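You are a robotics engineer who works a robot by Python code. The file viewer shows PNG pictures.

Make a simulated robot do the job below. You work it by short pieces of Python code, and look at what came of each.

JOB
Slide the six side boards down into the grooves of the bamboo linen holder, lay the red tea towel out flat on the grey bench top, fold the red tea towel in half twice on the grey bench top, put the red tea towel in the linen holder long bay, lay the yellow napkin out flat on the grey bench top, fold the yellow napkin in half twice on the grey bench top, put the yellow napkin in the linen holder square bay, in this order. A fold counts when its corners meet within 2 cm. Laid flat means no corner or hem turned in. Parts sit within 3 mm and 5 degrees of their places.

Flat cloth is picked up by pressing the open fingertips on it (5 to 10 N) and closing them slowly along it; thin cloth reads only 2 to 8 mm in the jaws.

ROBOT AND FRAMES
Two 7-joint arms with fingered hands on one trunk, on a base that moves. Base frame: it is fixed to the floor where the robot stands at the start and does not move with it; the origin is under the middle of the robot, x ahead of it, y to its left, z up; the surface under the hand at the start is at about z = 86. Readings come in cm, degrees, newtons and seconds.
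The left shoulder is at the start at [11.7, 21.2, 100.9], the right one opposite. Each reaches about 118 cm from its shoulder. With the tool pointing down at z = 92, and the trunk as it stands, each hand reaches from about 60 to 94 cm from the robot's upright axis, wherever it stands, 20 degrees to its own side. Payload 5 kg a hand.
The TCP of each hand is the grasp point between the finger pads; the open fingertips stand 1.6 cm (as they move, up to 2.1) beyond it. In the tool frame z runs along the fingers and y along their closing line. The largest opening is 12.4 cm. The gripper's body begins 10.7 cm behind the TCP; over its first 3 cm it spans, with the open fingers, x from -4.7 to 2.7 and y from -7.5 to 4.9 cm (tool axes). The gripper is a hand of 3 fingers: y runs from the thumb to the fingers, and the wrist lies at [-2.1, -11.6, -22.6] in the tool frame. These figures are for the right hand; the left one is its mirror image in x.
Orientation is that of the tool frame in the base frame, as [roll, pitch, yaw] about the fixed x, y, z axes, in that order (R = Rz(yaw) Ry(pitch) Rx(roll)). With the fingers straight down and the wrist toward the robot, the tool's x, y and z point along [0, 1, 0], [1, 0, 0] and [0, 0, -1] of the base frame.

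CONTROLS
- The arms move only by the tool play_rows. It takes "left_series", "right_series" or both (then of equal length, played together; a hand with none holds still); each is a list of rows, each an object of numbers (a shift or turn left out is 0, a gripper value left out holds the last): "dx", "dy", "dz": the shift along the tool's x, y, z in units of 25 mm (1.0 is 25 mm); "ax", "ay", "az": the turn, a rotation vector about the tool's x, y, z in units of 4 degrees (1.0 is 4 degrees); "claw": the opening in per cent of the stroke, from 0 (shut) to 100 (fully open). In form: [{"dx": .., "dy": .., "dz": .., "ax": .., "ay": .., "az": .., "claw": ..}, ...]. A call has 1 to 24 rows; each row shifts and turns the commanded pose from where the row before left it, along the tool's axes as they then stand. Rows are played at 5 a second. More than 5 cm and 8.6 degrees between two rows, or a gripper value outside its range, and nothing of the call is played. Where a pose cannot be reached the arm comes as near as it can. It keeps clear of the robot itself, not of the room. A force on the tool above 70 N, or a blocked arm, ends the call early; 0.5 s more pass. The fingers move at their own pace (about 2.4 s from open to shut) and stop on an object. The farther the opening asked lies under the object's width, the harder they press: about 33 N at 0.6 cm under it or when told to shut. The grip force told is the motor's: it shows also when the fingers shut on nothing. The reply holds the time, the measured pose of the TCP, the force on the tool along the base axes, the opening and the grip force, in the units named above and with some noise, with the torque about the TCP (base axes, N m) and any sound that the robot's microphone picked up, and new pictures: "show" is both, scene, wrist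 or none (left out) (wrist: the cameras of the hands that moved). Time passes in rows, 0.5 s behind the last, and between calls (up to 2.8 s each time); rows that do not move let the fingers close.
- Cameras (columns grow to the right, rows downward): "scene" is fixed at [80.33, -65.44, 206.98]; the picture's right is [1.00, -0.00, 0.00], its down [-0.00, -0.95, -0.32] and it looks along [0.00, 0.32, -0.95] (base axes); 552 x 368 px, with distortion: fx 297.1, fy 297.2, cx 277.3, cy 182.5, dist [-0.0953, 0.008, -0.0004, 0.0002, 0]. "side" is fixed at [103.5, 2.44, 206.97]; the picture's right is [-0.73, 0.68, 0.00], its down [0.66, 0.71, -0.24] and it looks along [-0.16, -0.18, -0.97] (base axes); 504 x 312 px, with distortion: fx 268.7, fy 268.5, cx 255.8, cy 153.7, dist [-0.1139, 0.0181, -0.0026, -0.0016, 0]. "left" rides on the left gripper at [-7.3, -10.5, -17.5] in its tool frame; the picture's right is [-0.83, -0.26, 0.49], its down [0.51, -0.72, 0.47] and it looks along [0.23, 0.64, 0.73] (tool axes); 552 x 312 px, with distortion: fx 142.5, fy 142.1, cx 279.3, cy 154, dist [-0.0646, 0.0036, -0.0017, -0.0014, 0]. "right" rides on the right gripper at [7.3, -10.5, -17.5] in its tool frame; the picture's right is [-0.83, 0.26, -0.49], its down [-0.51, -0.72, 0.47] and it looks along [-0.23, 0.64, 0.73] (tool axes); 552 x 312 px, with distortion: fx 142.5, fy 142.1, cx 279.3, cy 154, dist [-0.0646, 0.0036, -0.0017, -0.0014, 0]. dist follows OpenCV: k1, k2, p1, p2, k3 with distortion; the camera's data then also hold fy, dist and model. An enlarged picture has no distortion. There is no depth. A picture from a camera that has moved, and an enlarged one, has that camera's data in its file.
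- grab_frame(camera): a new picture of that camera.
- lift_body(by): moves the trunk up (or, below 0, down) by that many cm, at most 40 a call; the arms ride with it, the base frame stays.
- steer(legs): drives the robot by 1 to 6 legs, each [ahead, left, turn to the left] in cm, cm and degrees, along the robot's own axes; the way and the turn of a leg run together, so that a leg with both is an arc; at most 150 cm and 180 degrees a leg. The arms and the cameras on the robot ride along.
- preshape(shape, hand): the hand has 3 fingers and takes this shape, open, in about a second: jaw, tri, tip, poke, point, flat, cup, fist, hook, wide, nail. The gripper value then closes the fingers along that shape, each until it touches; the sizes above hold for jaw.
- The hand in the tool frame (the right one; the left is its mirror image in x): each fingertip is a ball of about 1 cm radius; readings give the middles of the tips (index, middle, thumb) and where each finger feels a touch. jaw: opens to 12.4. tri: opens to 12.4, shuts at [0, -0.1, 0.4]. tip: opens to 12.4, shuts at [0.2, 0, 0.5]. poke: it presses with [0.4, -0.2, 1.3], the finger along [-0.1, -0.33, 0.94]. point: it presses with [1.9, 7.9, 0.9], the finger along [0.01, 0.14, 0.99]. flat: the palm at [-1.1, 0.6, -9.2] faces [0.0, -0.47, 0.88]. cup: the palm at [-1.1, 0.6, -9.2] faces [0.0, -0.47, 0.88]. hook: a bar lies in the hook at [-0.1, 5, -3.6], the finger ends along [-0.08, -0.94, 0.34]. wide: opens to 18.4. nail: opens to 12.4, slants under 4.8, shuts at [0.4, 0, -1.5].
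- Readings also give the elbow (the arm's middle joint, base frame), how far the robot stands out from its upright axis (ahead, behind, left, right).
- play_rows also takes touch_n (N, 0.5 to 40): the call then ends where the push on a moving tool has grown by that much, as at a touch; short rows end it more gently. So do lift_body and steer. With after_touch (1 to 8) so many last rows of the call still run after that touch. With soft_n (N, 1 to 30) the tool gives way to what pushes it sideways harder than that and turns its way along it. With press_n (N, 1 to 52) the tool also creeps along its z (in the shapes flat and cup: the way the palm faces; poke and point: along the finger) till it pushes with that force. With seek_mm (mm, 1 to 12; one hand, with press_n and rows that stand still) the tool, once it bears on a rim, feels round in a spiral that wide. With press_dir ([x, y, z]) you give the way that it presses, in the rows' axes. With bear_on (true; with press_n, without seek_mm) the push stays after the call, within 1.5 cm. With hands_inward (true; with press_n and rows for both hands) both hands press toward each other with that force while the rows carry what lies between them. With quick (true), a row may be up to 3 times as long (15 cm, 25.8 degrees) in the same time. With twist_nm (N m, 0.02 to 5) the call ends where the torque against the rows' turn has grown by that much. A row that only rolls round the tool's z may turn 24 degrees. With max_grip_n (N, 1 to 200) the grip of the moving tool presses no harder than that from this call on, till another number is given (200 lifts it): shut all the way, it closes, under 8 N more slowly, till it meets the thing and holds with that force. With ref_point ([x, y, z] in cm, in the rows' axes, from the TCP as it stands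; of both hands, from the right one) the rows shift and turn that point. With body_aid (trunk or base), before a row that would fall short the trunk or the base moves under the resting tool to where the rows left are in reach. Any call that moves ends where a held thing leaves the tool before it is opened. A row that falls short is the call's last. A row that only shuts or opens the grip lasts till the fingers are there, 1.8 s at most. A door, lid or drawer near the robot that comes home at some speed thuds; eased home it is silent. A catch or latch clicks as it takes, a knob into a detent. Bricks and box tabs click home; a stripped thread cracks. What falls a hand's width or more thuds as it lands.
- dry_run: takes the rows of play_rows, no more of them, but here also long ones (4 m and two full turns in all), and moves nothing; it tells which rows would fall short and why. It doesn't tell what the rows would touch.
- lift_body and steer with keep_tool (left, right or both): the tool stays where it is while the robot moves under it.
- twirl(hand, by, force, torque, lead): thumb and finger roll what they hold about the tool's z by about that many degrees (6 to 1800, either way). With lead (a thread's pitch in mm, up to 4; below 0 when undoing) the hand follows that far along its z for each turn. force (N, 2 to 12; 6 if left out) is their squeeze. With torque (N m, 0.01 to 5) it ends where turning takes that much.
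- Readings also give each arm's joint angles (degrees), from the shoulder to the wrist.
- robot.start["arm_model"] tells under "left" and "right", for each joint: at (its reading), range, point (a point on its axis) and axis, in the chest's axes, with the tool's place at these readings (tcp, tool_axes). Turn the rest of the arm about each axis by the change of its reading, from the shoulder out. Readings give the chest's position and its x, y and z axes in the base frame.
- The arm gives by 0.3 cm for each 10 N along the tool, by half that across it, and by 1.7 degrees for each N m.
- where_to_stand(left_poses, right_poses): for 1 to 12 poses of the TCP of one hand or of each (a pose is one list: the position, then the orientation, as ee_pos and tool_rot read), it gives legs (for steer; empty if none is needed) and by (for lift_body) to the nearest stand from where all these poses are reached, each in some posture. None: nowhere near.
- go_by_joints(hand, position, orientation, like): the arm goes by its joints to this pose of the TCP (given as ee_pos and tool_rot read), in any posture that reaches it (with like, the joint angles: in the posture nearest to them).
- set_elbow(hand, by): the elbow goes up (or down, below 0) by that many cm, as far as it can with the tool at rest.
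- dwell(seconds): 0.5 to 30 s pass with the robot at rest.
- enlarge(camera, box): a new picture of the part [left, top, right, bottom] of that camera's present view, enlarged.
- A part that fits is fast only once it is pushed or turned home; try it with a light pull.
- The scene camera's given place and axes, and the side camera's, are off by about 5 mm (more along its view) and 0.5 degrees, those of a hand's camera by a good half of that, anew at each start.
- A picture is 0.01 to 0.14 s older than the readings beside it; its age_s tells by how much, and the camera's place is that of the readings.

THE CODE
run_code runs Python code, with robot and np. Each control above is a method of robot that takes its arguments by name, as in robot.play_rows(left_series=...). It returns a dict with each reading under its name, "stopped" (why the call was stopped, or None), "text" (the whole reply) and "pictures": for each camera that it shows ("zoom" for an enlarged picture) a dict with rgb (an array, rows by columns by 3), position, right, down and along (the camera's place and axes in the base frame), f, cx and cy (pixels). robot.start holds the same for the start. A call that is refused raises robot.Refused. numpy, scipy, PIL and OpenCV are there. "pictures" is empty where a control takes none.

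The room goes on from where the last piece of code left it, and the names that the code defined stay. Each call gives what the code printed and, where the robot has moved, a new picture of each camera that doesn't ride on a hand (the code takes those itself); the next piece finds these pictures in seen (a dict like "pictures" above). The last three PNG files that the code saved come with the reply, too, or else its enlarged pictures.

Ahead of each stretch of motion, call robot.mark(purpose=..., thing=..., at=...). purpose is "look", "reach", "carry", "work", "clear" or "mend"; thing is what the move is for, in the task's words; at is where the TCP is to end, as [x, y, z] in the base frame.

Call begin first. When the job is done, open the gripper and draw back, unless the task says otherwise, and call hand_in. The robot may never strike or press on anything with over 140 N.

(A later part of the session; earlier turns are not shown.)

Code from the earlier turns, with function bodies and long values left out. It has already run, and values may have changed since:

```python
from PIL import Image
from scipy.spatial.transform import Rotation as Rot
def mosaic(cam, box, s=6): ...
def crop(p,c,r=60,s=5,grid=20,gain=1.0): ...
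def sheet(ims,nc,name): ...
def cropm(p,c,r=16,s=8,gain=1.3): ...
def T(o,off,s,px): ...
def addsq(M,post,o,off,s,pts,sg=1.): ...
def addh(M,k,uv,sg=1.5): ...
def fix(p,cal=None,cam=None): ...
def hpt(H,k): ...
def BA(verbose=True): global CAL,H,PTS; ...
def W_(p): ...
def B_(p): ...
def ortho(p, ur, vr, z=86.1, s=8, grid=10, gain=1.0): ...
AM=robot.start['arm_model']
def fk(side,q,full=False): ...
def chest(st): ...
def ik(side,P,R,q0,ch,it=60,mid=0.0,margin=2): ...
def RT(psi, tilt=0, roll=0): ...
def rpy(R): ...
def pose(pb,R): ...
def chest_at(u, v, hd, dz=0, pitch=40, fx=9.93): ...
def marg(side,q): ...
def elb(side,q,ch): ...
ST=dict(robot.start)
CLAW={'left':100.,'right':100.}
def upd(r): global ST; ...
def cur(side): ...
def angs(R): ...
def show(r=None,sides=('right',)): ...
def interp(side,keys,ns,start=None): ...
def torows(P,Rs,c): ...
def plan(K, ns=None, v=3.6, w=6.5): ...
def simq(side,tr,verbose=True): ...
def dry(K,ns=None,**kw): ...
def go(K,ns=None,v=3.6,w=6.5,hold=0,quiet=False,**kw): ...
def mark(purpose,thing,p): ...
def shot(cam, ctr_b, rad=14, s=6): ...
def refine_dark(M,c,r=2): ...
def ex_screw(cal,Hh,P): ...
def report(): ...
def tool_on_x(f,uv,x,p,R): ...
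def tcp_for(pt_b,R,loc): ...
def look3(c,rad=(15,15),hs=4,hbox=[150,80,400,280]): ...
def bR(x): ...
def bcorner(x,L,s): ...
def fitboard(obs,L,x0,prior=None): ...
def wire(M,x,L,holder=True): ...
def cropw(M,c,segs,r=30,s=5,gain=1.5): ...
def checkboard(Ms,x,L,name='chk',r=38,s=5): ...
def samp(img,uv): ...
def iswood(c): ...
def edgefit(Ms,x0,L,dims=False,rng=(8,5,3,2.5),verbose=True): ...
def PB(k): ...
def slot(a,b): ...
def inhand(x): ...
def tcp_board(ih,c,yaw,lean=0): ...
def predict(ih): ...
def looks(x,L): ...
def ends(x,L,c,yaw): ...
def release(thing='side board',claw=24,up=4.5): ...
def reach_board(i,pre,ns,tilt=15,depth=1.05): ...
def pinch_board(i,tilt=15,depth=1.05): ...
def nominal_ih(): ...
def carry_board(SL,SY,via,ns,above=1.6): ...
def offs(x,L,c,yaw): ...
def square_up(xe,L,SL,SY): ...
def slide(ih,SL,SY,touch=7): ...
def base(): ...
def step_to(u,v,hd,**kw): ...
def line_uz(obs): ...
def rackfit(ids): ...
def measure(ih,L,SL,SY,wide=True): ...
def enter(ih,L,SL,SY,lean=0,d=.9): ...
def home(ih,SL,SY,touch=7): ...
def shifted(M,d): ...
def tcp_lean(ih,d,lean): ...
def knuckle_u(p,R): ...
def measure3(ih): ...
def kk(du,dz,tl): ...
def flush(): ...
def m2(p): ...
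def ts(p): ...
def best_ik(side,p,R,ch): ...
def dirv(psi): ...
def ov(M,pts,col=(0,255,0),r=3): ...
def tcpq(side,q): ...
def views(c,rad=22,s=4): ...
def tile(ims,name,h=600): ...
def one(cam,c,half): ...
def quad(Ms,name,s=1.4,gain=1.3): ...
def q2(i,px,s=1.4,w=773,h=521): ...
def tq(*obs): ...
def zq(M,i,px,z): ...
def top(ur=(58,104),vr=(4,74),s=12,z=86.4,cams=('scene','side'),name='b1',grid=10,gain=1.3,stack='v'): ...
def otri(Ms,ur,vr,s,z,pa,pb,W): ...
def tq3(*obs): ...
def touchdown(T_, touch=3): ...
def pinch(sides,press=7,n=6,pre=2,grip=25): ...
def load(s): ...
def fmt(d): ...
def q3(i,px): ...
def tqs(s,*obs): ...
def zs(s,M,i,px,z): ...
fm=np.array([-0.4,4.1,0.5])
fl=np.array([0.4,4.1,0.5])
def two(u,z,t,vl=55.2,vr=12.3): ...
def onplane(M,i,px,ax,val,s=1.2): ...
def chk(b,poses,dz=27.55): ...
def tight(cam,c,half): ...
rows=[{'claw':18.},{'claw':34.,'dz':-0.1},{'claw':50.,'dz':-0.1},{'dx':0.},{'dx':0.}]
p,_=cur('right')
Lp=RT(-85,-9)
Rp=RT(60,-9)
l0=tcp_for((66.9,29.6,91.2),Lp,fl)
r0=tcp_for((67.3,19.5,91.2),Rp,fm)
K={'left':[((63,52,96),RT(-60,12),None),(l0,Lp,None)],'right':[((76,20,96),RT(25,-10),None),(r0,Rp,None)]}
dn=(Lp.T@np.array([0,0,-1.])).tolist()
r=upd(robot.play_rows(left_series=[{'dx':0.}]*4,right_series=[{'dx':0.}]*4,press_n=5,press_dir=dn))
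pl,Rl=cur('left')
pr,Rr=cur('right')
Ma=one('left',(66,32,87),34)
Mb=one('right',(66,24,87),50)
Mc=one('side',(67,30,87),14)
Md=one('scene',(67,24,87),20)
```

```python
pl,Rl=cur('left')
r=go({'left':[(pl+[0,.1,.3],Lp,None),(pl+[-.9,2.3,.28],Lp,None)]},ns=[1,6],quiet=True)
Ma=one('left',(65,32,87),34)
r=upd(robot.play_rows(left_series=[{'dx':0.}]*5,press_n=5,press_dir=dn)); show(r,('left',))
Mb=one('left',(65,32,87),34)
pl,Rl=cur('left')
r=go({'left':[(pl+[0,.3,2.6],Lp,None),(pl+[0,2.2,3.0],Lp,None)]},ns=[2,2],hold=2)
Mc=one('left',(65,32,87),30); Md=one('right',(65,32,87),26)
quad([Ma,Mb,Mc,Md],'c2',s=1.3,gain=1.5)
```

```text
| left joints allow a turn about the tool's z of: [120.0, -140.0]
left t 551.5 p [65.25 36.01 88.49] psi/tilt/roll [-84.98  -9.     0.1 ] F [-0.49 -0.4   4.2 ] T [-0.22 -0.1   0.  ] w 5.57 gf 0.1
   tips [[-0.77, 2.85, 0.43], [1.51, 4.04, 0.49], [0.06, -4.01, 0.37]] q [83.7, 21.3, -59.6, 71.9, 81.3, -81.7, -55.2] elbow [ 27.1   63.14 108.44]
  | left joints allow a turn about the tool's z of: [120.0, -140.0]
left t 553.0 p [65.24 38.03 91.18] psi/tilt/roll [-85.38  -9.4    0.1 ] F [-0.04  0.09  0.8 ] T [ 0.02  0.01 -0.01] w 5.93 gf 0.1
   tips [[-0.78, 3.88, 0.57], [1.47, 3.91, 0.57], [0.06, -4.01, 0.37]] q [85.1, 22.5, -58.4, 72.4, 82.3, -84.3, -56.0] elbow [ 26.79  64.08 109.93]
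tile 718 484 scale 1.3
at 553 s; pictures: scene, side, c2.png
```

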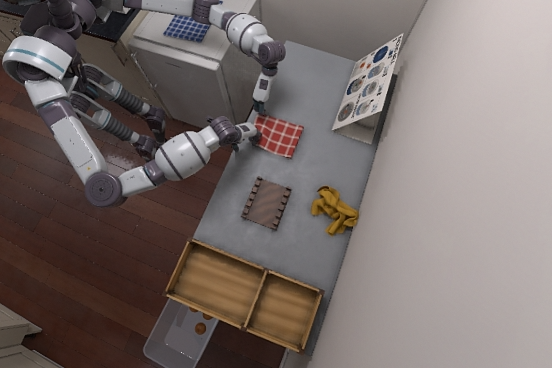

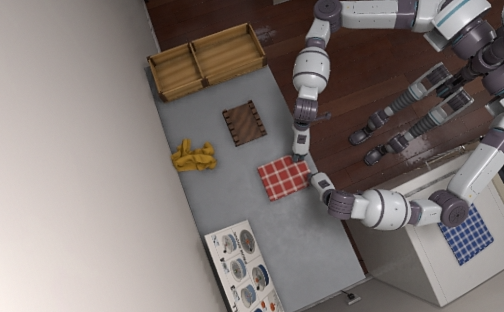

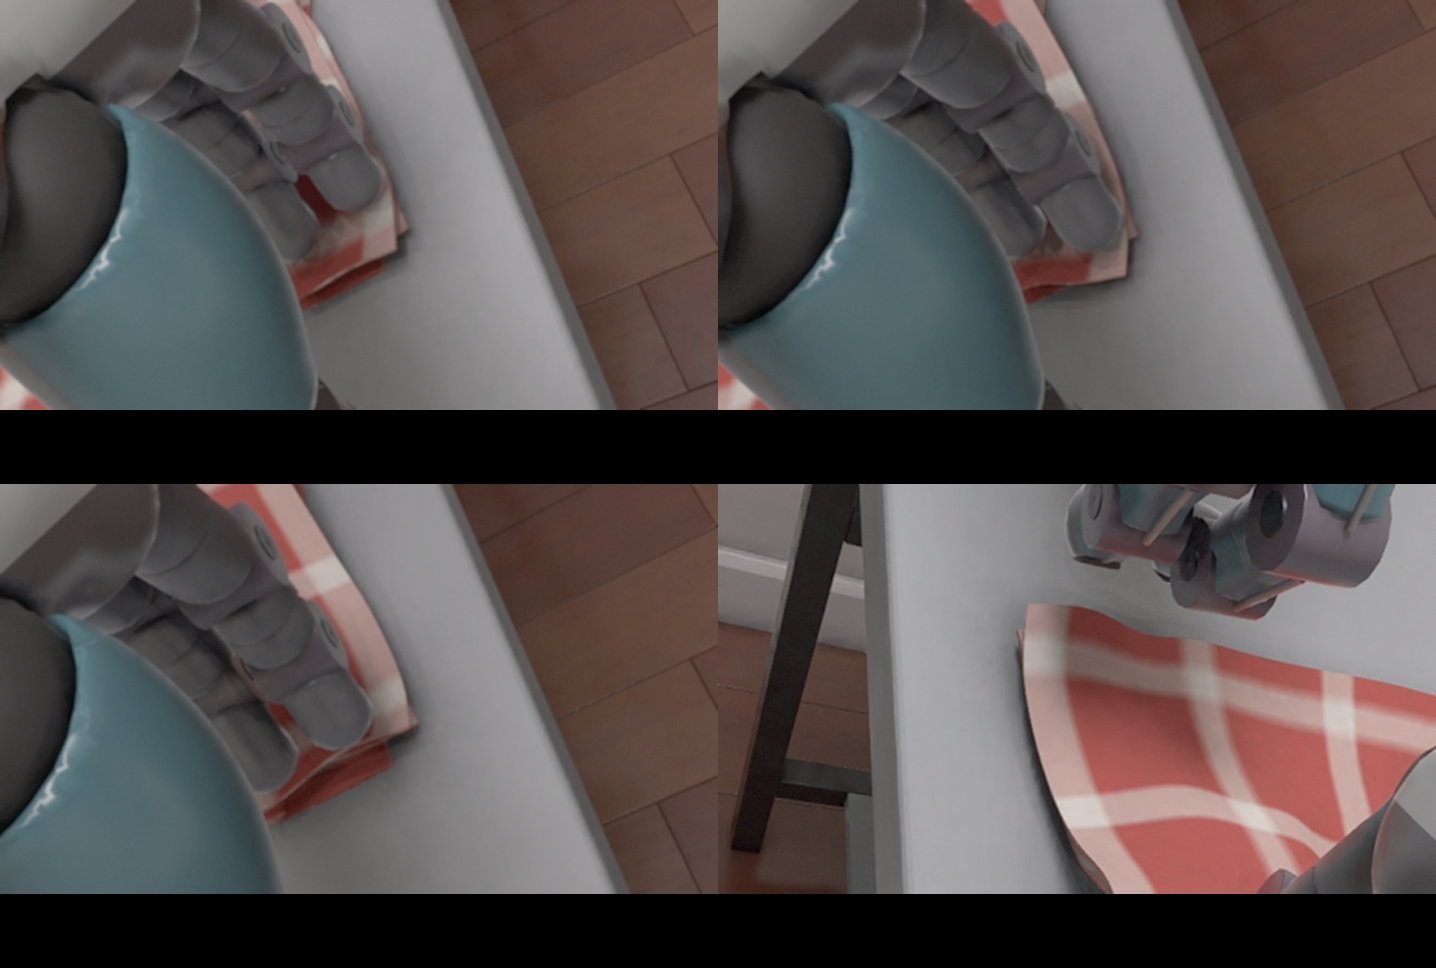

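```python
pl,Rl=cur('left'); pr,Rr=cur('right')
mark('clear','red tea towel',(63,56,93))
K={'left':[(pl+[-.5,5,2],RT(-80,-3),None),((63,56,93),RT(-55,28),None)],'right':[(pr+[0,0,3.5],Rr,None),((66,14,95),RT(25,0),None)]}
r=go(K,ns=[3,8],hold=3)
Ma=tight('left',(66.5,32.5,87),16); Mb=one('side',(67,31,87),12); Mc=one('left',(75,27,88),44); Md=one('right',(66,28,87),50)
quad([Ma,Mb,Mc,Md],'c2',s=1.3,gain=1.5)
Ms=top((58,98),(10,42),s=14,stack='h',name='c1',grid=5)
```

```text
| left joints allow a turn about the tool's z of: [130.0, -200.0]
  | right joints allow a turn about the tool's z of: [130.0, -200.0]
left t 555.9 p [62.71 56.19 93.13] psi/tilt/roll [-54.64  27.6   -0.34] F [ 0.13 -0.06 -0.1 ] T [-0.02  0.    0.02] w 5.93 gf 0.0
   tips [[-0.78, 3.88, 0.57], [1.47, 3.91, 0.57], [0.06, -4.01, 0.37]] q [61.7, 41.9, -31.8, 81.5, 104.1, -59.7, -59.4] elbow [  8.67  76.14 102.26]
right t 555.9 p [66.08 13.93 94.92] psi/tilt/roll [25.2 -0.   0.1] F [-0.04  0.09  0.4 ] T [ 0.04 -0.01  0.01] w 6.11 gf 0.0
   tips [[0.71, 4.06, 0.51], [-1.58, 4.04, 0.51], [0.02, -4.18, 0.23]] q [86.2, 53.2, -70.1, 107.8, 50.8, -64.3, 42.7] elbow [ 33.37 -30.37 115.71]
tile 718 484 scale 1.3
at 556 s; pictures: scene, side, c2.png, c1.png
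```

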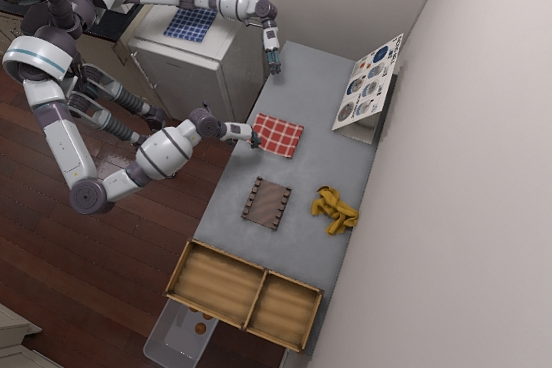

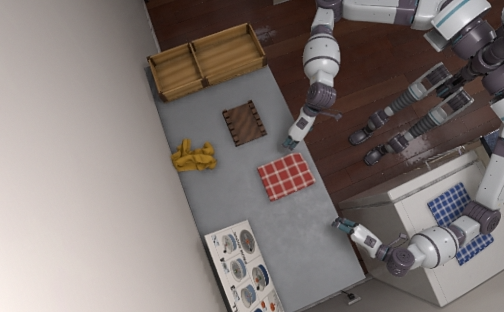

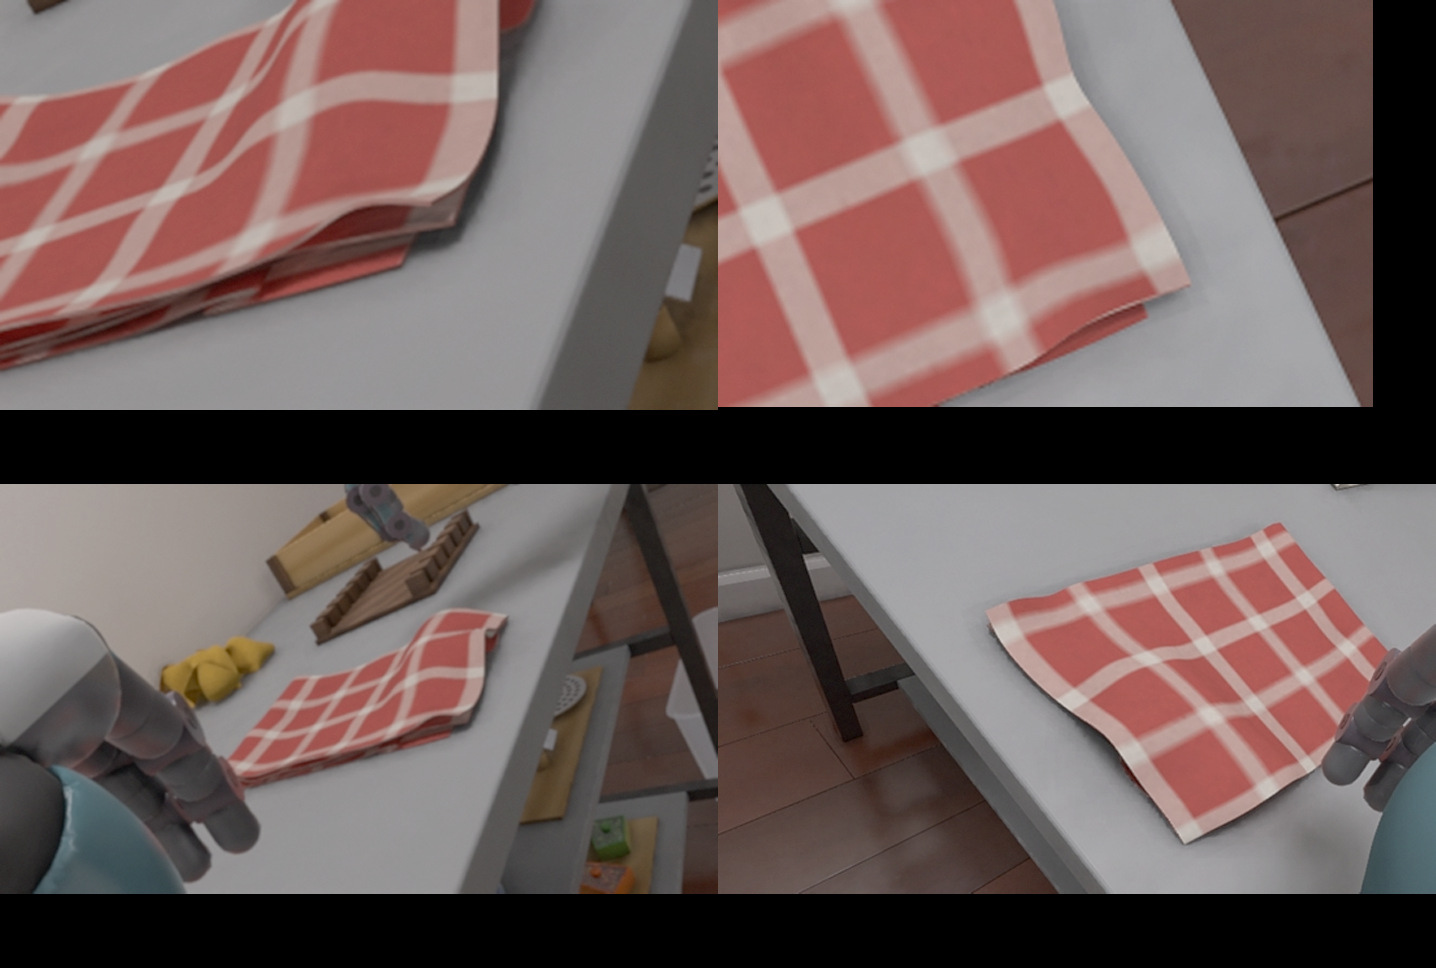

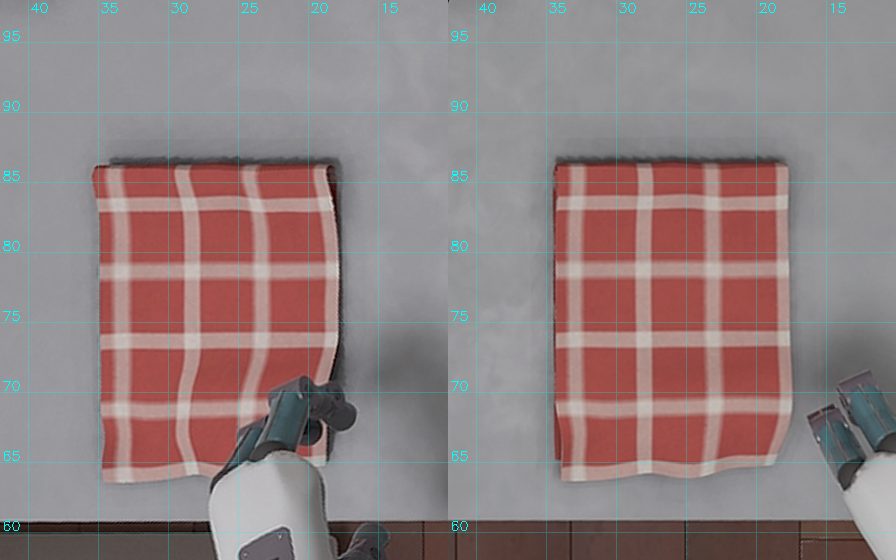

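```python
A_=tqs(1.3,(Ma,0,(432,204)),(Mb,1,(1189,286)),(Md,3,(987,611))); print('A',A_)
B_p=tqs(1.3,(Ma,0,(452,226)),(Md,3,(988,628))); print('B',B_p)
D_=tqs(1.3,(Ma,0,(402,266)),(Mb,1,(1147,318))); print('D',D_)
print(np.linalg.norm(A_[0]-D_[0]),np.linalg.norm(B_p[0]-D_[0]),np.linalg.norm(A_[0]-B_p[0]))
Mz=tight('left',(64.5,33.5,86.7),8); Mz2=tight('right',(64.5,33.5,86.7),12); quad([Mz,Mz2],'c3',s=1.3,gain=1.8)
```

```text
A (array([63.9 , 34.13, 87.23]), array([0.06, 0.07, 0.05]))
B (array([63.78, 33.83, 86.41]), array([0.05, 0.05]))
D (array([65.06, 34.41, 86.06]), array([0.05, 0.05]))
1.6733063519616311 1.4483087921748816 0.8873977297812413
tile 718 484 scale 1.3
at 556 s; pictures: c3.png
```

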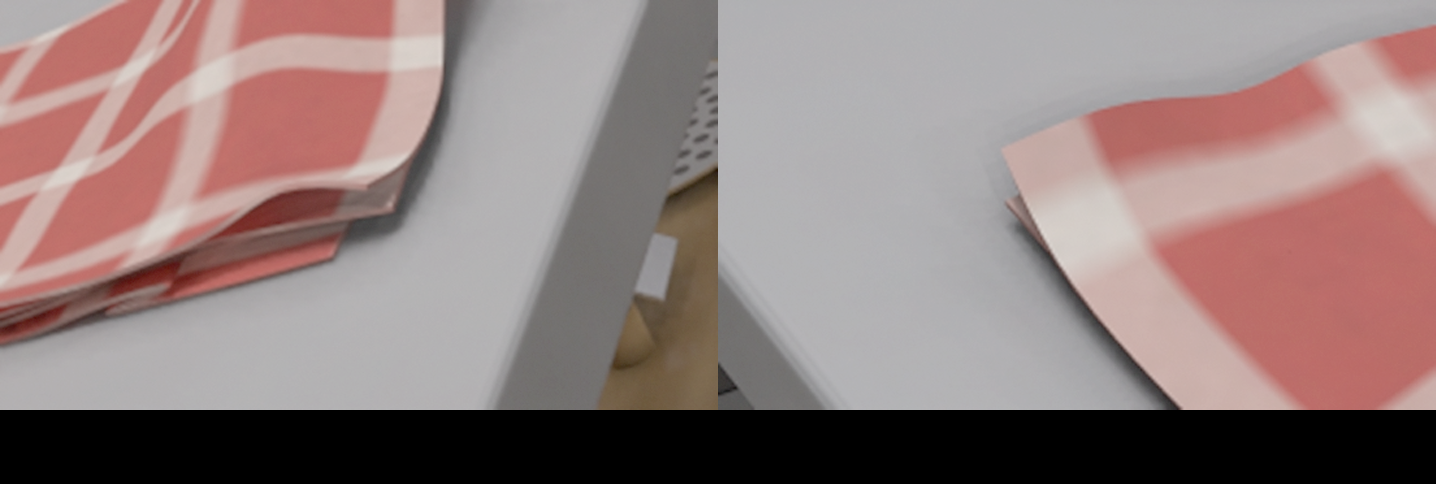

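```python
gs=[dict(robot.grab_frame(camera=c)['pictures'][c],cam=c) for c in ('scene','side')]
M1=mosaic('scene',[0,0,330,368],2); M2=mosaic('side',[230,0,504,312],2)
a=ortho(fix(M1),(-40,80),(-130,40),0.,4,20,1.4); b=ortho(fix(M2),(-30,70),(20,110),86.,5,10,1.3)
H=max(a.shape[0],b.shape[0]); pad=lambda x:np.pad(x,((0,H-x.shape[0]),(0,0),(0,0)))
Image.fromarray(np.hstack([pad(a),pad(b)])).save('c3.png')
```

```text
at 556 s; pictures: c3.png
```

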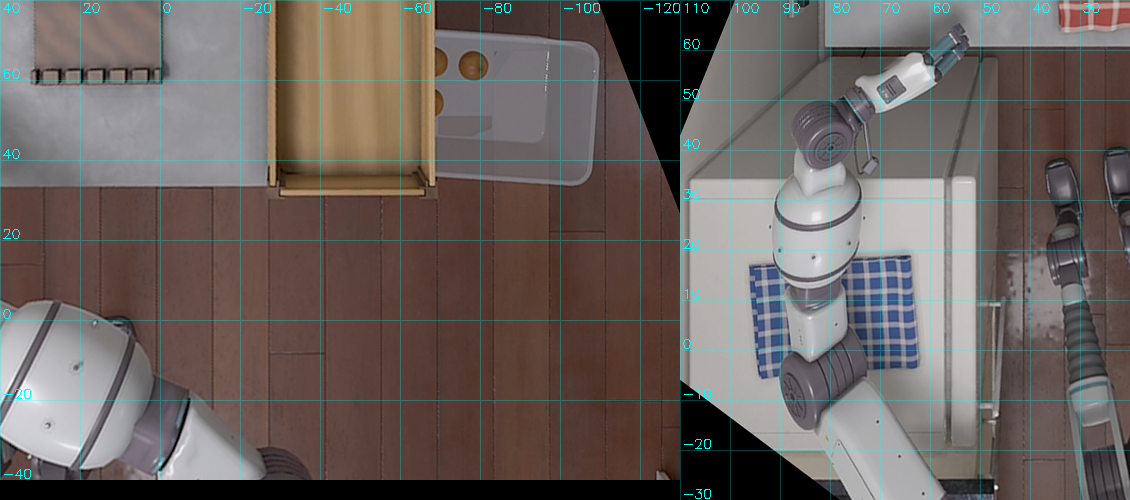

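```python
Ms=top((50,124),(-58,62),s=7,name='b1',cams=('scene','side'))
```

```text
at 556 s; pictures: b1.png
```

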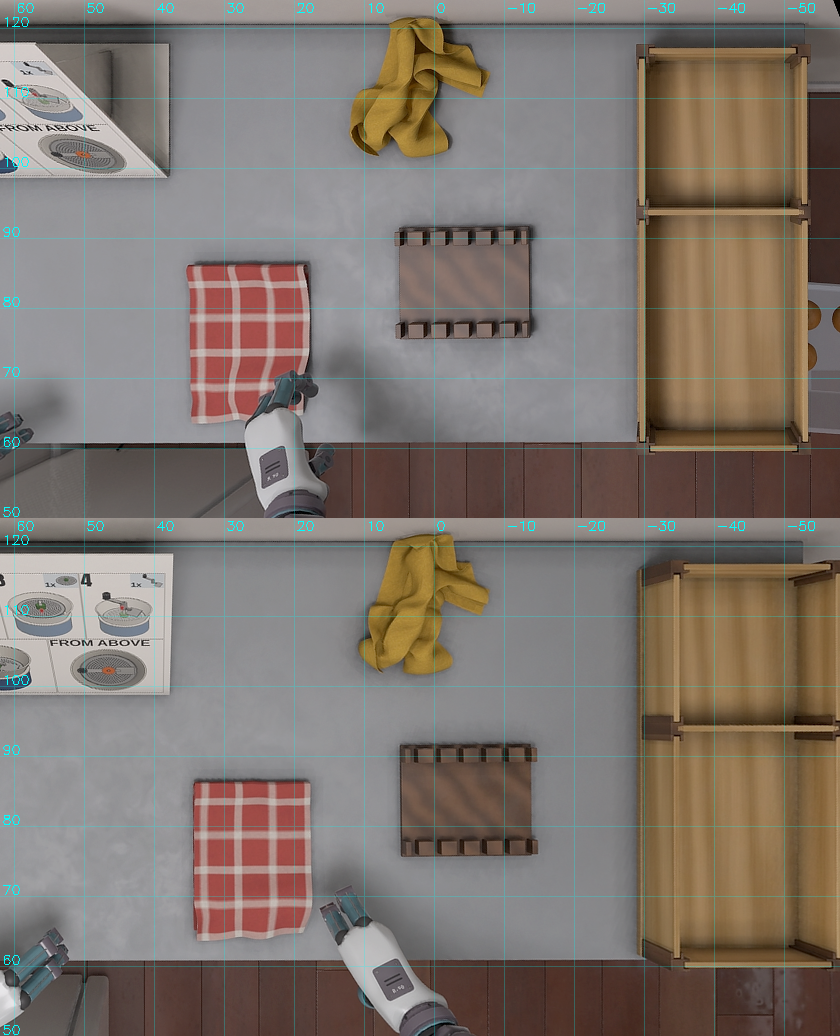

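```python
gl=robot.grab_frame(camera='left')['pictures']['left']; gr=robot.grab_frame(camera='right')['pictures']['right']
gs=robot.grab_frame(camera='scene')['pictures']['scene']; gd=robot.grab_frame(camera='side')['pictures']['side']
quad([gl,gr,gs,gd],'b1',1.4,1.5)
print(angs(RT(0,30,18)), B_(RT(0,30,18)[:,2]), B_(RT(0,65,18)[:,2]))
def ftip(side,claw):  # outer (middle) finger tip
    return np.array([-1.6 if side=='right' else 1.6,1+0.062*claw,0.5])
ROLL={'left':-18,'right':18}
VV={'left':31.2,'right':20.8}
def kf(side,u,z,t,claw,roll=None,v=None):
    R=RT(0,t,ROLL[side] if roll is None else roll); p=tcp_for((u,0,z),R,ftip(side,claw)); p[1]=VV[side] if v is None else v
    return (p,R,claw)
K={s:[kf(s,68.2,91,30,90),kf(s,68.2,87.5,30,90),kf(s,61,87.5,60,60),kf(s,60.3,87.9,65,0)] for s in VV}
for s in K:
    for k in K[s]: print(s,k[0].round(1))
dry(K)
for s in K:
    tr,_,_=plan({s:K[s]}); q=np.array(ST[s+'_joint angles'],float); ch=chest(ST)
    for p,R in zip(tr[s][0],tr[s][1]): q,e=ik(s,W_(p),R,q,ch,mid=.05,it=20)
    pts=fk(s,q,True)[2]; print(s,[B_(ch[1]@pts[i]+ch[0]).round(1) for i in (1,3,5)])
```

```text
tile 773 521 scale 1.4
[ 0. 30. 18.] [ 0.48  0.31 -0.82] [ 0.86  0.31 -0.4 ]
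left [62.  31.2 88.6]
left [62.  31.2 85.1]
left [57.8 31.2 83.9]
left [59.  31.2 87.4]
right [62.  20.8 88.6]
right [62.  20.8 85.1]
right [57.8 20.8 83.9]
right [59.  20.8 87.4]
ns [9 2 5 2]
left sim: max err 0.00 min margin 34 elbow zmin 82 end q [ 24.  12. -23. 103.  -6.   4.  25.] elbow [-7.78 49.89 81.78]
right sim: max err 0.00 min margin 24 elbow zmin 92 end q [ 35.  40. -52. 111. -76. -52. 114.] elbow [ 13.99 -26.56  91.85]
every row is in reach
left fingertips at the last pose, as now bent (base frame): [[67.8, 6.1, 90.9], [69.2, 8.0, 90.6], [65.1, 8.0, 83.7]]
right fingertips at the last pose, as now bent (base frame): [[64.7, -1.6, 91.0], [64.4, -3.9, 90.6], [61.1, -1.1, 83.4]]
left [array([-10.4,  41. , 128.8]), array([-7.8, 49.9, 81.8]), array([35.3, 40.2, 85.7])]
right [array([ -2. ,  -0.5, 128.8]), array([ 14.3, -26.7,  92.1]), array([35.3, 11.8, 85.7])]
at 556 s; pictures: scene, side, b1.png
```

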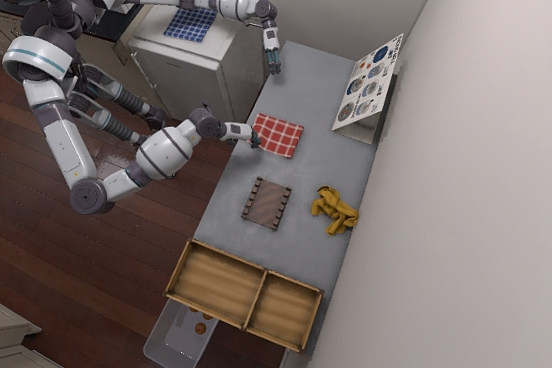

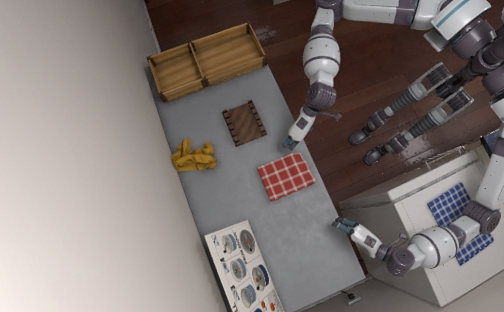

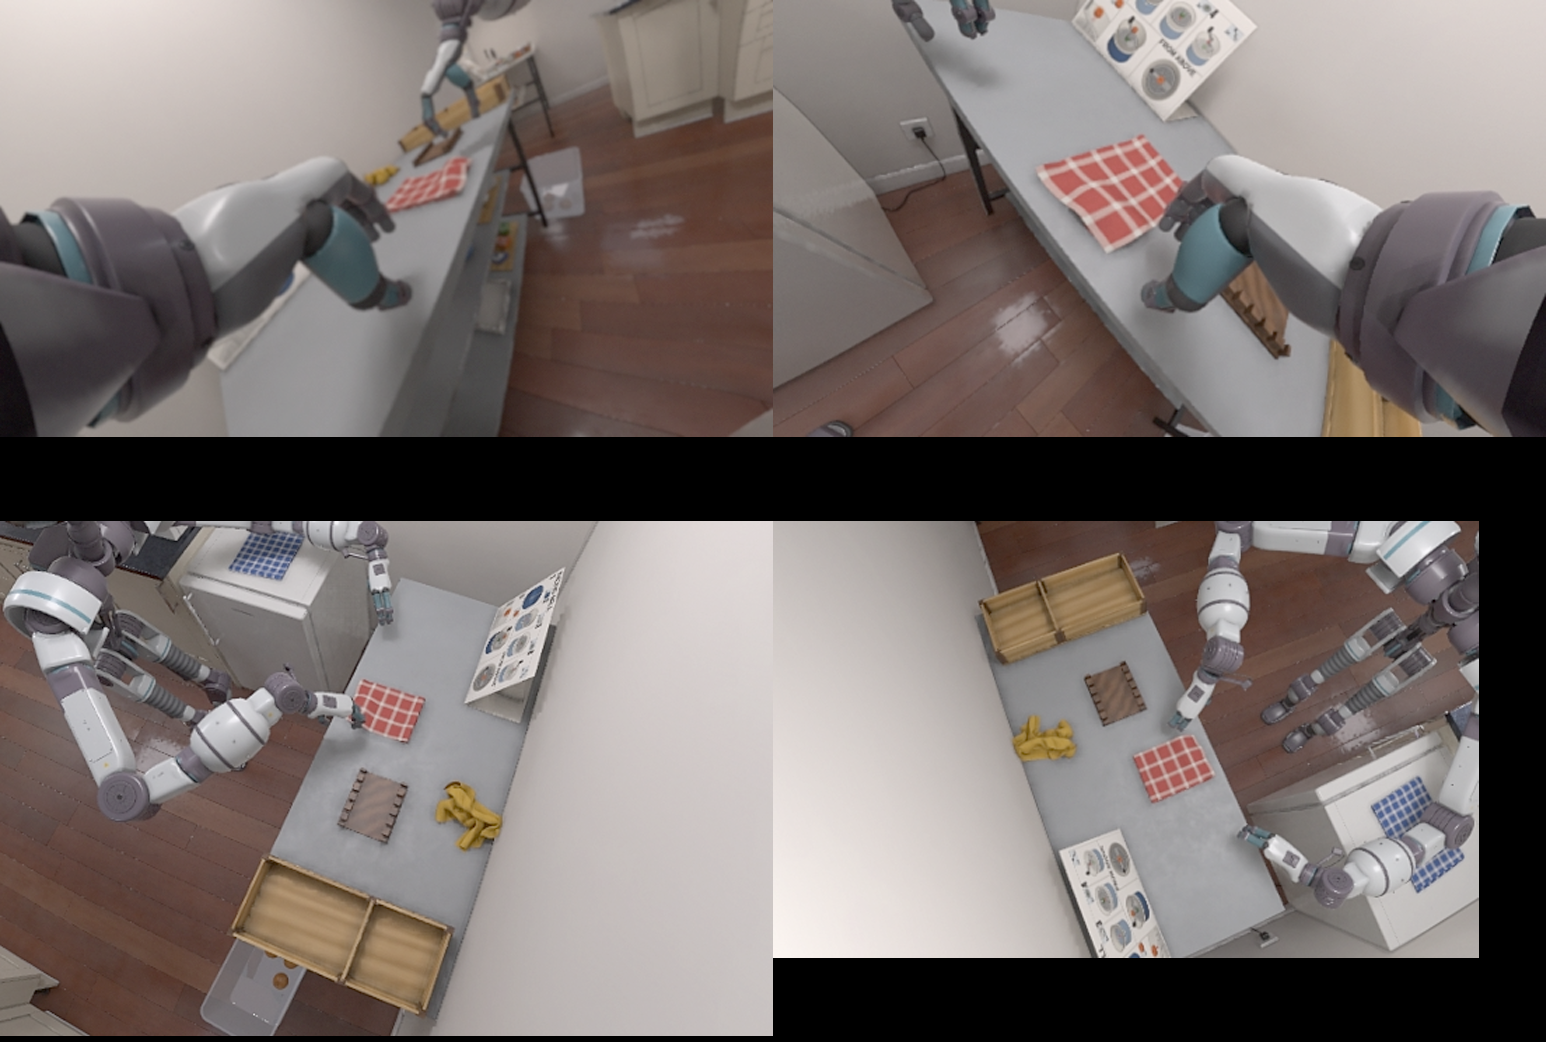

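```python
def simbase(b,K,dz=27.55,pitch=22.5,fx=4.1,q0=None,ns=None):
    ch=chest_at(*b,dz,pitch,fx)
    for s in K:
        q=np.array(ST[s+'_joint angles'] if q0 is None else q0[s],float); out=[]
        P=[K[s][0][0]];Rs=[K[s][0][1]]
        for a,c in zip(K[s][:-1],K[s][1:]):
            rv=Rot.from_matrix(a[1].T@c[1]).as_rotvec()
            for t in np.linspace(0,1,7)[1:]: P.append(np.add(np.multiply(a[0],1-t),np.multiply(c[0],t))); Rs.append(a[1]@Rot.from_rotvec(rv*t).as_matrix())
        for i,(p,R) in enumerate(zip(P,Rs)):
            q,e=ik(s,W_(p),R,q,ch,mid=.05,it=60 if i==0 else 20); out.append((e,marg(s,q).min()))
        out=np.array(out); pts=fk(s,q,True)[2]
        print(b,s,'err %.2f marg %.0f'%(out[:,0].max(),out[:,1].min()),q.round(0),[B_(ch[1]@pts[i]+ch[0]).round(0) for i in (3,5)])
for b in [(-8,10,15),(-8,4,15),(-6,2,20),(-8,0,15),(-4,4,10)]:
    simbase(b,K)
print(ST['chest position'],chest_at(*base(),27.55,22.5,4.1)[0], base())
print({k:v for k,v in ST.items() if 'stands' in k})
```

```text
(-8, 10, 15) left err 0.00 marg 32 [ 24.  22. -25. 105.  11.   7.  18.] [array([-8., 49., 84.]), array([35., 40., 86.])]
(-8, 10, 15) right err 0.00 marg 23 [ 35.  34. -55. 112. -76. -58. 106.] [array([ 20., -30.,  89.]), array([35., 12., 86.])]
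(-8, 4, 15) left err 0.00 marg 34 [ 26.  29. -25. 104.  22.  10.  14.] [array([-8., 49., 87.]), array([35., 40., 86.])]
(-8, 4, 15) right err 0.00 marg 27 [ 39.  28. -59. 108. -76. -60. 103.] [array([ 22., -30.,  88.]), array([35., 12., 86.])]
(-6, 2, 20) left err 0.00 marg 34 [ 30.  32. -32. 103.  28.  12.  11.] [array([-8., 49., 88.]), array([35., 40., 86.])]
(-6, 2, 20) right err 0.00 marg 24 [ 36.  29. -57. 110. -77. -64. 102.] [array([ 25., -31.,  87.]), array([35., 12., 86.])]
(-8, 0, 15) left err 0.00 marg 35 [ 27.  35. -27. 102.  29.  13.  12.] [array([-8., 49., 89.]), array([35., 40., 86.])]
(-8, 0, 15) right err 0.00 marg 31 [ 41.  24. -61. 105. -76. -61. 102.] [array([ 23., -31.,  87.]), array([35., 12., 86.])]
(-4, 4, 10) left err 0.00 marg 26 [ 15.  31. -16. 110.  18.  11.  16.] [array([-8., 49., 87.]), array([35., 40., 86.])]
(-4, 4, 10) right err 0.00 marg 26 [ 38.  25. -63. 109. -78. -60. 101.] [array([ 22., -30.,  86.]), array([35., 12., 86.])]
[-0.3, 21.4, 129.61] [ -0.09  21.21 129.68] [-11.76  18.84  11.3 ]
{'stands out': [85.4, 26.0, 60.9, 66.4]}
at 556 s; pictures: none, as the robot has not moved
```

```python
def cabclear(a,b):
    t=np.linspace(0,1,15)[:,None]; P=a*(1-t)+b*t
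    def box(P,lo,hi): return np.linalg.norm(np.maximum(np.maximum(lo-P,P-hi),0),axis=1).min()
    return min(box(P,np.array([-19,51,0]),np.array([34,110,86.5])),box(P,np.array([-15,46,0]),np.array([10,51,82])))
def simfrom(b,K,dz=27.55,pitch=22.5,fx=4.1,q0=None,verbose=True):
    ch=chest_at(*b,dz,pitch,fx); res={}
    for s in K:
        q=np.array(ST[s+'_joint angles'] if q0 is None else q0[s],float); out=[]
        p0,R0=fk(s,q); p0=B_(ch[1]@p0+ch[0]); R0=ch[1]@R0
        keys=[(p0,R0,0)]+list(K[s])
        for a,c in zip(keys[:-1],keys[1:]):
            rv=Rot.from_matrix(a[1].T@c[1]).as_rotvec()
            for t in np.linspace(0,1,8)[1:]:
                p=np.add(np.multiply(a[0],1-t),np.multiply(c[0],t)); R=a[1]@Rot.from_rotvec(rv*t).as_matrix()
                q,e=ik(s,W_(p),R,q,ch,mid=.05,it=20); pts=fk(s,q,True)[2]; E,Wr=[B_(ch[1]@pts[i]+ch[0]) for i in (3,5)]
                out.append((e,marg(s,q).min(),cabclear(E,Wr)))
        out=np.array(out); res[s]=q
        if verbose: print(b,s,'start',p0.round(0),'err %.2f marg %.0f cab %.0f'%(out[:,0].max(),out[:,1].min(),out[:,2].min()),q.round(0),E.round(0))
    return res
for b in [(-6,-4,20),(-4,-10,25),(0,-14,25),(4,-16,30),(0,-10,15),(4,-16,20)]:
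    simfrom(b,K)
print(AM['left']['range'],AM['right']['range'])
```

```text
(-6, -4, 20) left start [62. 44. 93.] err 0.00 marg 38 cab 6 [ 35.  41. -39. 100.  43.  19.   5.] [-7. 50. 93.]
(-6, -4, 20) right start [72.  3. 95.] err 0.00 marg 27 cab 39 [ 38.  22. -57. 105. -78. -63.  99.] [ 25. -31.  85.]
(-4, -10, 25) left start [60. 44. 93.] err 0.00 marg 42 cab 8 [ 54.  49. -64.  96.  59.  31.   0.] [ -5.  51. 101.]
(-4, -10, 25) right start [73.  4. 95.] err 0.00 marg 27 cab 39 [ 37.  18. -56. 103. -79. -67.  97.] [ 28. -32.  85.]
(0, -14, 25) left start [64. 40. 93.] err 0.00 marg 32 cab 11 [ 24.   9.   7.  97. 108. -44. -82.] [-2. 17. 82.]
(0, -14, 25) right start [77. -0. 95.] err 0.00 marg 24 cab 39 [ 37.  13. -58. 101. -82. -69.  95.] [ 30. -32.  84.]
(4, -16, 30) left start [63. 43. 93.] err 0.00 marg 33 cab 11 [ 25.  10.   5.  97. 109. -48. -81.] [-1. 15. 82.]
(4, -16, 30) right start [79.  4. 95.] err 0.00 marg 18 cab 39 [ 33.  12. -55. 103. -86. -71.  93.] [ 32. -32.  83.]
(0, -10, 15) left start [72. 32. 93.] err 0.00 marg 32 cab 8 [ 23.  53. -31. 104.  47.  27.   6.] [-6. 49. 99.]
(0, -10, 15) right start [ 78. -10.  95.] err 0.00 marg 26 cab 39 [ 39.  12. -65. 101. -81. -66.  96.] [ 27. -32.  84.]
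(4, -16, 20) left start [72. 32. 93.] err 0.00 marg 33 cab 11 [ 19.  10.  17. 101. 109. -49. -81.] [-1. 14. 82.]
(4, -16, 20) right start [82. -9. 95.] err 0.00 marg 23 cab 39 [ 37.   8. -64.  99. -84. -70.  94.] [ 31. -32.  83.]
[[-66.0, 170.0], [-23.0, 147.0], [-147.0, 147.0], [2.0, 144.0], [-164.0, 164.0], [-115.0, 115.0], [-172.0, 172.0]] [[-66.0, 170.0], [-23.0, 147.0], [-147.0, 147.0], [2.0, 144.0], [-164.0, 164.0], [-115.0, 115.0], [-172.0, 172.0]]
at 556 s; pictures: none, as the robot has not moved
```

```python
K1={s:[kf(s,67.5,96,30,80),kf(s,68.2,89.0,35,80)] for s in VV}
mark('reach','red tea towel',K1['right'][-1][0])
r=step_to(0,-10,20); print(r['stopped']); show(None,('left','right'))
dry(K1)
simfrom(tuple(base()),{s:K1[s]+[kf(s,61,87.5,60,80),kf(s,60.3,87.9,62,0)] for s in VV})
```

```text
leg [  3.5 -31.    8.7] base [-0.5 -9.2 19.6]
None
left t 559.3 p [67.94 38.35 93.23] psi/tilt/roll [-46.44  27.6   -0.34] F [0.88 0.23 0.7 ] T [-0.03 -0.   -0.01] w 5.93 gf 0.1
   tips [[-0.78, 3.88, 0.57], [1.47, 3.91, 0.57], [0.06, -4.01, 0.37]] q [61.7, 41.9, -31.8, 81.5, 104.1, -59.8, -59.4] elbow [ 11.67  49.76 102.16]
right t 559.3 p [77.43 -2.73 94.86] psi/tilt/roll [33.6 -0.1 -0.1] F [-0.79  1.2   0.1 ] T [ 0.02 -0.02  0.01] w 6.11 gf 0.1
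   tips [[0.71, 4.06, 0.51], [-1.58, 4.04, 0.51], [0.02, -4.18, 0.23]] q [86.2, 53.2, -70.1, 107.7, 50.8, -64.3, 42.6] elbow [ 51.39 -52.05 115.93]
ns [9 3]
left sim: max err 0.00 min margin 30 elbow zmin 95 end q [ 36.  44. -28. 107.  53. -22.   7.] elbow [-2.43 46.77 95.17]
right sim: max err 0.00 min margin 23 elbow zmin 92 end q [ 57.  22. -71. 111. -32. -83.  93.] elbow [ 42.55 -32.24  92.11]
every row is in reach
left fingertips at the last pose, as now bent (base frame): [[72.7, 4.2, 88.4], [73.9, 6.1, 87.8], [67.1, 7.2, 83.7]]
right fingertips at the last pose, as now bent (base frame): [[69.7, -3.9, 88.6], [69.1, -6.1, 87.9], [63.1, -2.2, 83.8]]
(np.float64(-0.49586081791721526), np.float64(-9.202077050821433), np.float64(19.599999999999998)) left start [68. 38. 93.] err 0.00 marg 30 cab 8 [ 32.  52. -39. 104.  50.  22.   5.] [-7. 49. 98.]
(np.float64(-0.49586081791721526), np.float64(-9.202077050821433), np.float64(19.599999999999998)) right start [77. -3. 95.] err 0.00 marg 23 cab 39 [ 36.  15. -60. 105. -77. -66.  93.] [ 28. -32.  84.]
at 559 s; pictures: scene, side
```

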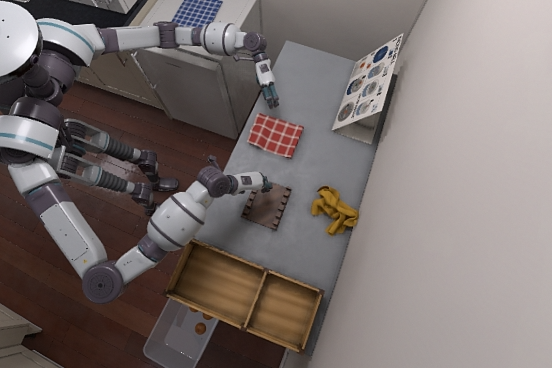

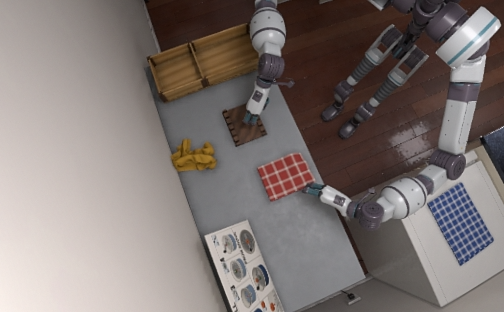

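```python
r=go(K1)
def tipsb(s):
    p,R=cur(s); return np.array([p+B_(R@np.array(t)) for t in ST[s+'_fingertips']])
def armchk(s):
    ch=chest(ST); pts=fk(s,np.array(ST[s+'_joint angles'],float),True)[2]; E,Wr=[B_(ch[1]@pts[i]+ch[0]) for i in (3,5)]
    print(s,'elbow',E.round(1),'wrist',Wr.round(1),'cab %.1f'%cabclear(E,Wr))
for s in VV: print(s,tipsb(s).round(2)); armchk(s)
simfrom(tuple(base().round(1)),{s:[kf(s,61,87.5,60,80),kf(s,60.3,87.9,62,0)] for s in VV})
Ms=[one('left',(66,28,86.5),45),one('right',(66,24,86.5),45),one('scene',(68,26,86.5),32),one('side',(68,26,86.5),30)]
quad(Ms,'b1')
```

```text
| left joints allow a turn about the tool's z of: [10.0, -70.0]
  | right joints allow a turn about the tool's z of: [110.0, -140.0]
left t 562.6 p [62.74 31.02 86.22] psi/tilt/roll [  0.02  34.97 -17.79] F [ 0.64 -0.82  0.4 ] T [ 0.02  0.02 -0.02] w 9.98 gf 0.1
   tips [[-0.97, 5.85, 0.53], [1.52, 5.81, 0.5], [0.04, -6.14, 0.4]] q [36.8, 45.6, -29.9, 107.0, 50.4, -20.4, 11.0] elbow [-2.25 47.42 96.02]
right t 562.6 p [62.85 20.56 86.59] psi/tilt/roll [ 0.08 34.76 17.87] F [ 0.78 -0.34 -0.3 ] T [ 0.   -0.03  0.  ] w 9.82 gf 0.0
   tips [[0.9, 5.95, 0.54], [-1.59, 5.89, 0.47], [0.08, -6.15, 0.23]] q [67.7, 24.7, -82.4, 110.9, -25.6, -88.1, 102.0] elbow [ 48.1  -32.06  97.28]
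left [[67.65 29.93 89.4 ]
 [68.04 32.31 88.78]
 [57.93 30.93 82.38]]
left elbow [-2.2 47.5 96. ] wrist [41.5 39.9 96.7] cab 10.1
right [[67.87 21.59 89.79]
 [68.22 19.2  89.18]
 [57.91 20.7  82.92]]
right elbow [ 48.3 -32.2  97.5] wrist [41.6 11.6 97. ] cab 41.5
(np.float64(-0.5), np.float64(-9.2), np.float64(19.6)) left start [63. 31. 86.] err 0.00 marg 37 cab 8 [ 31.  51. -38. 104.  48.  21.   6.] [-7. 49. 98.]
(np.float64(-0.5), np.float64(-9.2), np.float64(19.6)) right start [63. 21. 87.] err 0.00 marg 27 cab 39 [ 40.  17. -64. 105. -75. -70.  94.] [ 30. -32.  85.]
tile 773 521 scale 1.4
at 563 s; pictures: scene, side, b1.png
```

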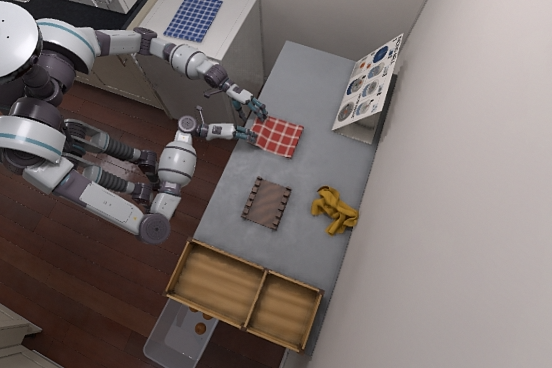

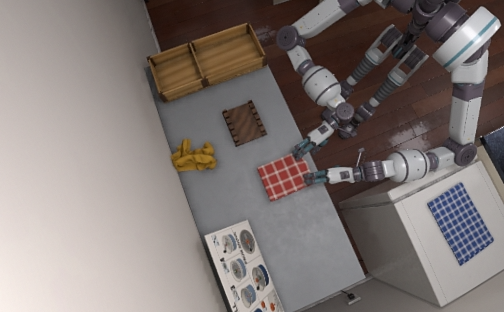

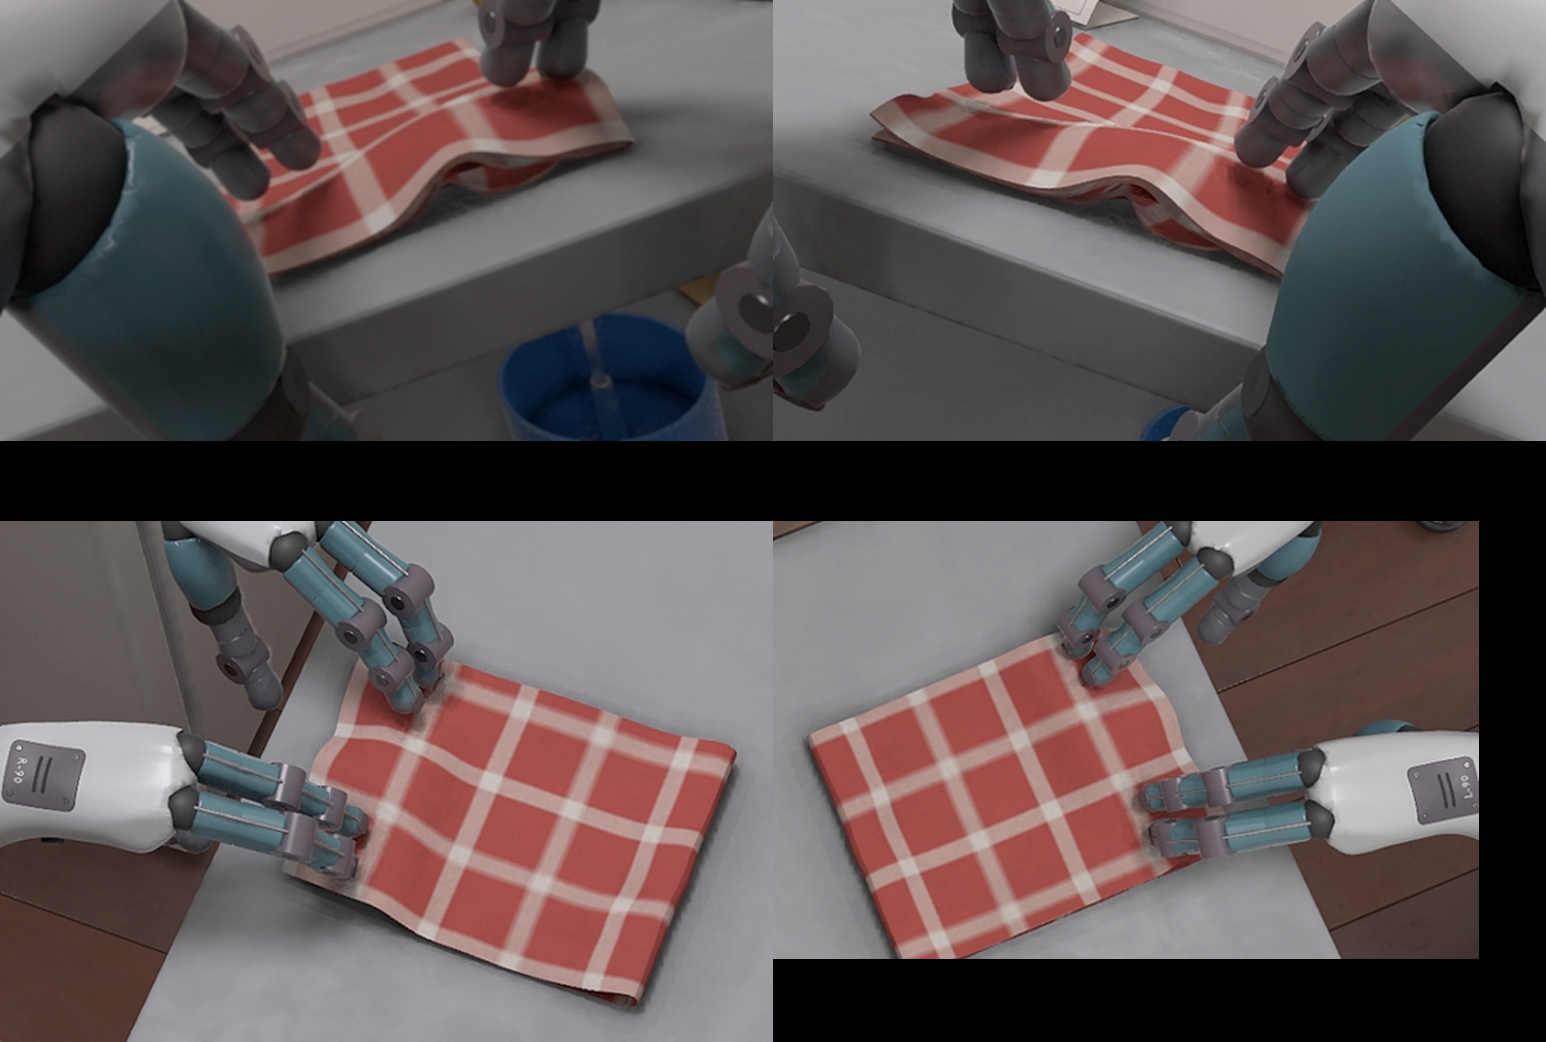

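```python
VV={'left':31.1,'right':21.1}
mark('work','red tea towel',kf('right',61,87.5,58,80)[0])
K2={s:[kf(s,68.2,88.5,35,80)] for s in VV}
t=np.radians(35)
r=go(K2,ns=[2],hold=5,press_n=3,press_dir=[0,-float(np.sin(t)),float(np.cos(t))])
for s in VV: print(s,tipsb(s).round(2),B_(ST.get(s+'_mean force',ST[s+'_force'])).round(1))
```

```text
| left joints allow a turn about the tool's z of: [10.0, -60.0]
  | right joints allow a turn about the tool's z of: [120.0, -140.0]
left t 564.5 p [62.92 30.98 85.03] psi/tilt/roll [  0.3   35.11 -18.19] F [-0.49 -0.4   0.  ] T [ 0.01 -0.03  0.  ] w 9.99 gf 0.1
   tips [[-0.97, 5.85, 0.53], [1.52, 5.81, 0.5], [0.04, -6.14, 0.4]] q [36.7, 45.5, -30.9, 105.8, 51.2, -18.7, 10.1] elbow [-2.43 47.27 95.82]
right t 564.5 p [62.91 21.3  85.21] psi/tilt/roll [-0.01 35.31 18.12] F [-0.45  0.04  0.  ] T [ 0.01 -0.03  0.  ] w 9.81 gf 0.0
   tips [[0.9, 5.95, 0.54], [-1.59, 5.89, 0.47], [0.08, -6.15, 0.23]] q [66.9, 23.6, -82.8, 108.8, -27.2, -87.2, 102.9] elbow [ 47.74 -31.42  96.8 ]
left [[67.83 29.92 88.23]
 [68.22 32.3  87.59]
 [58.13 30.87 81.18]] [ 0.   0.  -0.1]
right [[67.9  22.33 88.46]
 [68.26 19.94 87.85]
 [58.01 21.45 81.5 ]] [-0.2 -0.2  0.2]
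at 565 s; pictures: scene, side
```

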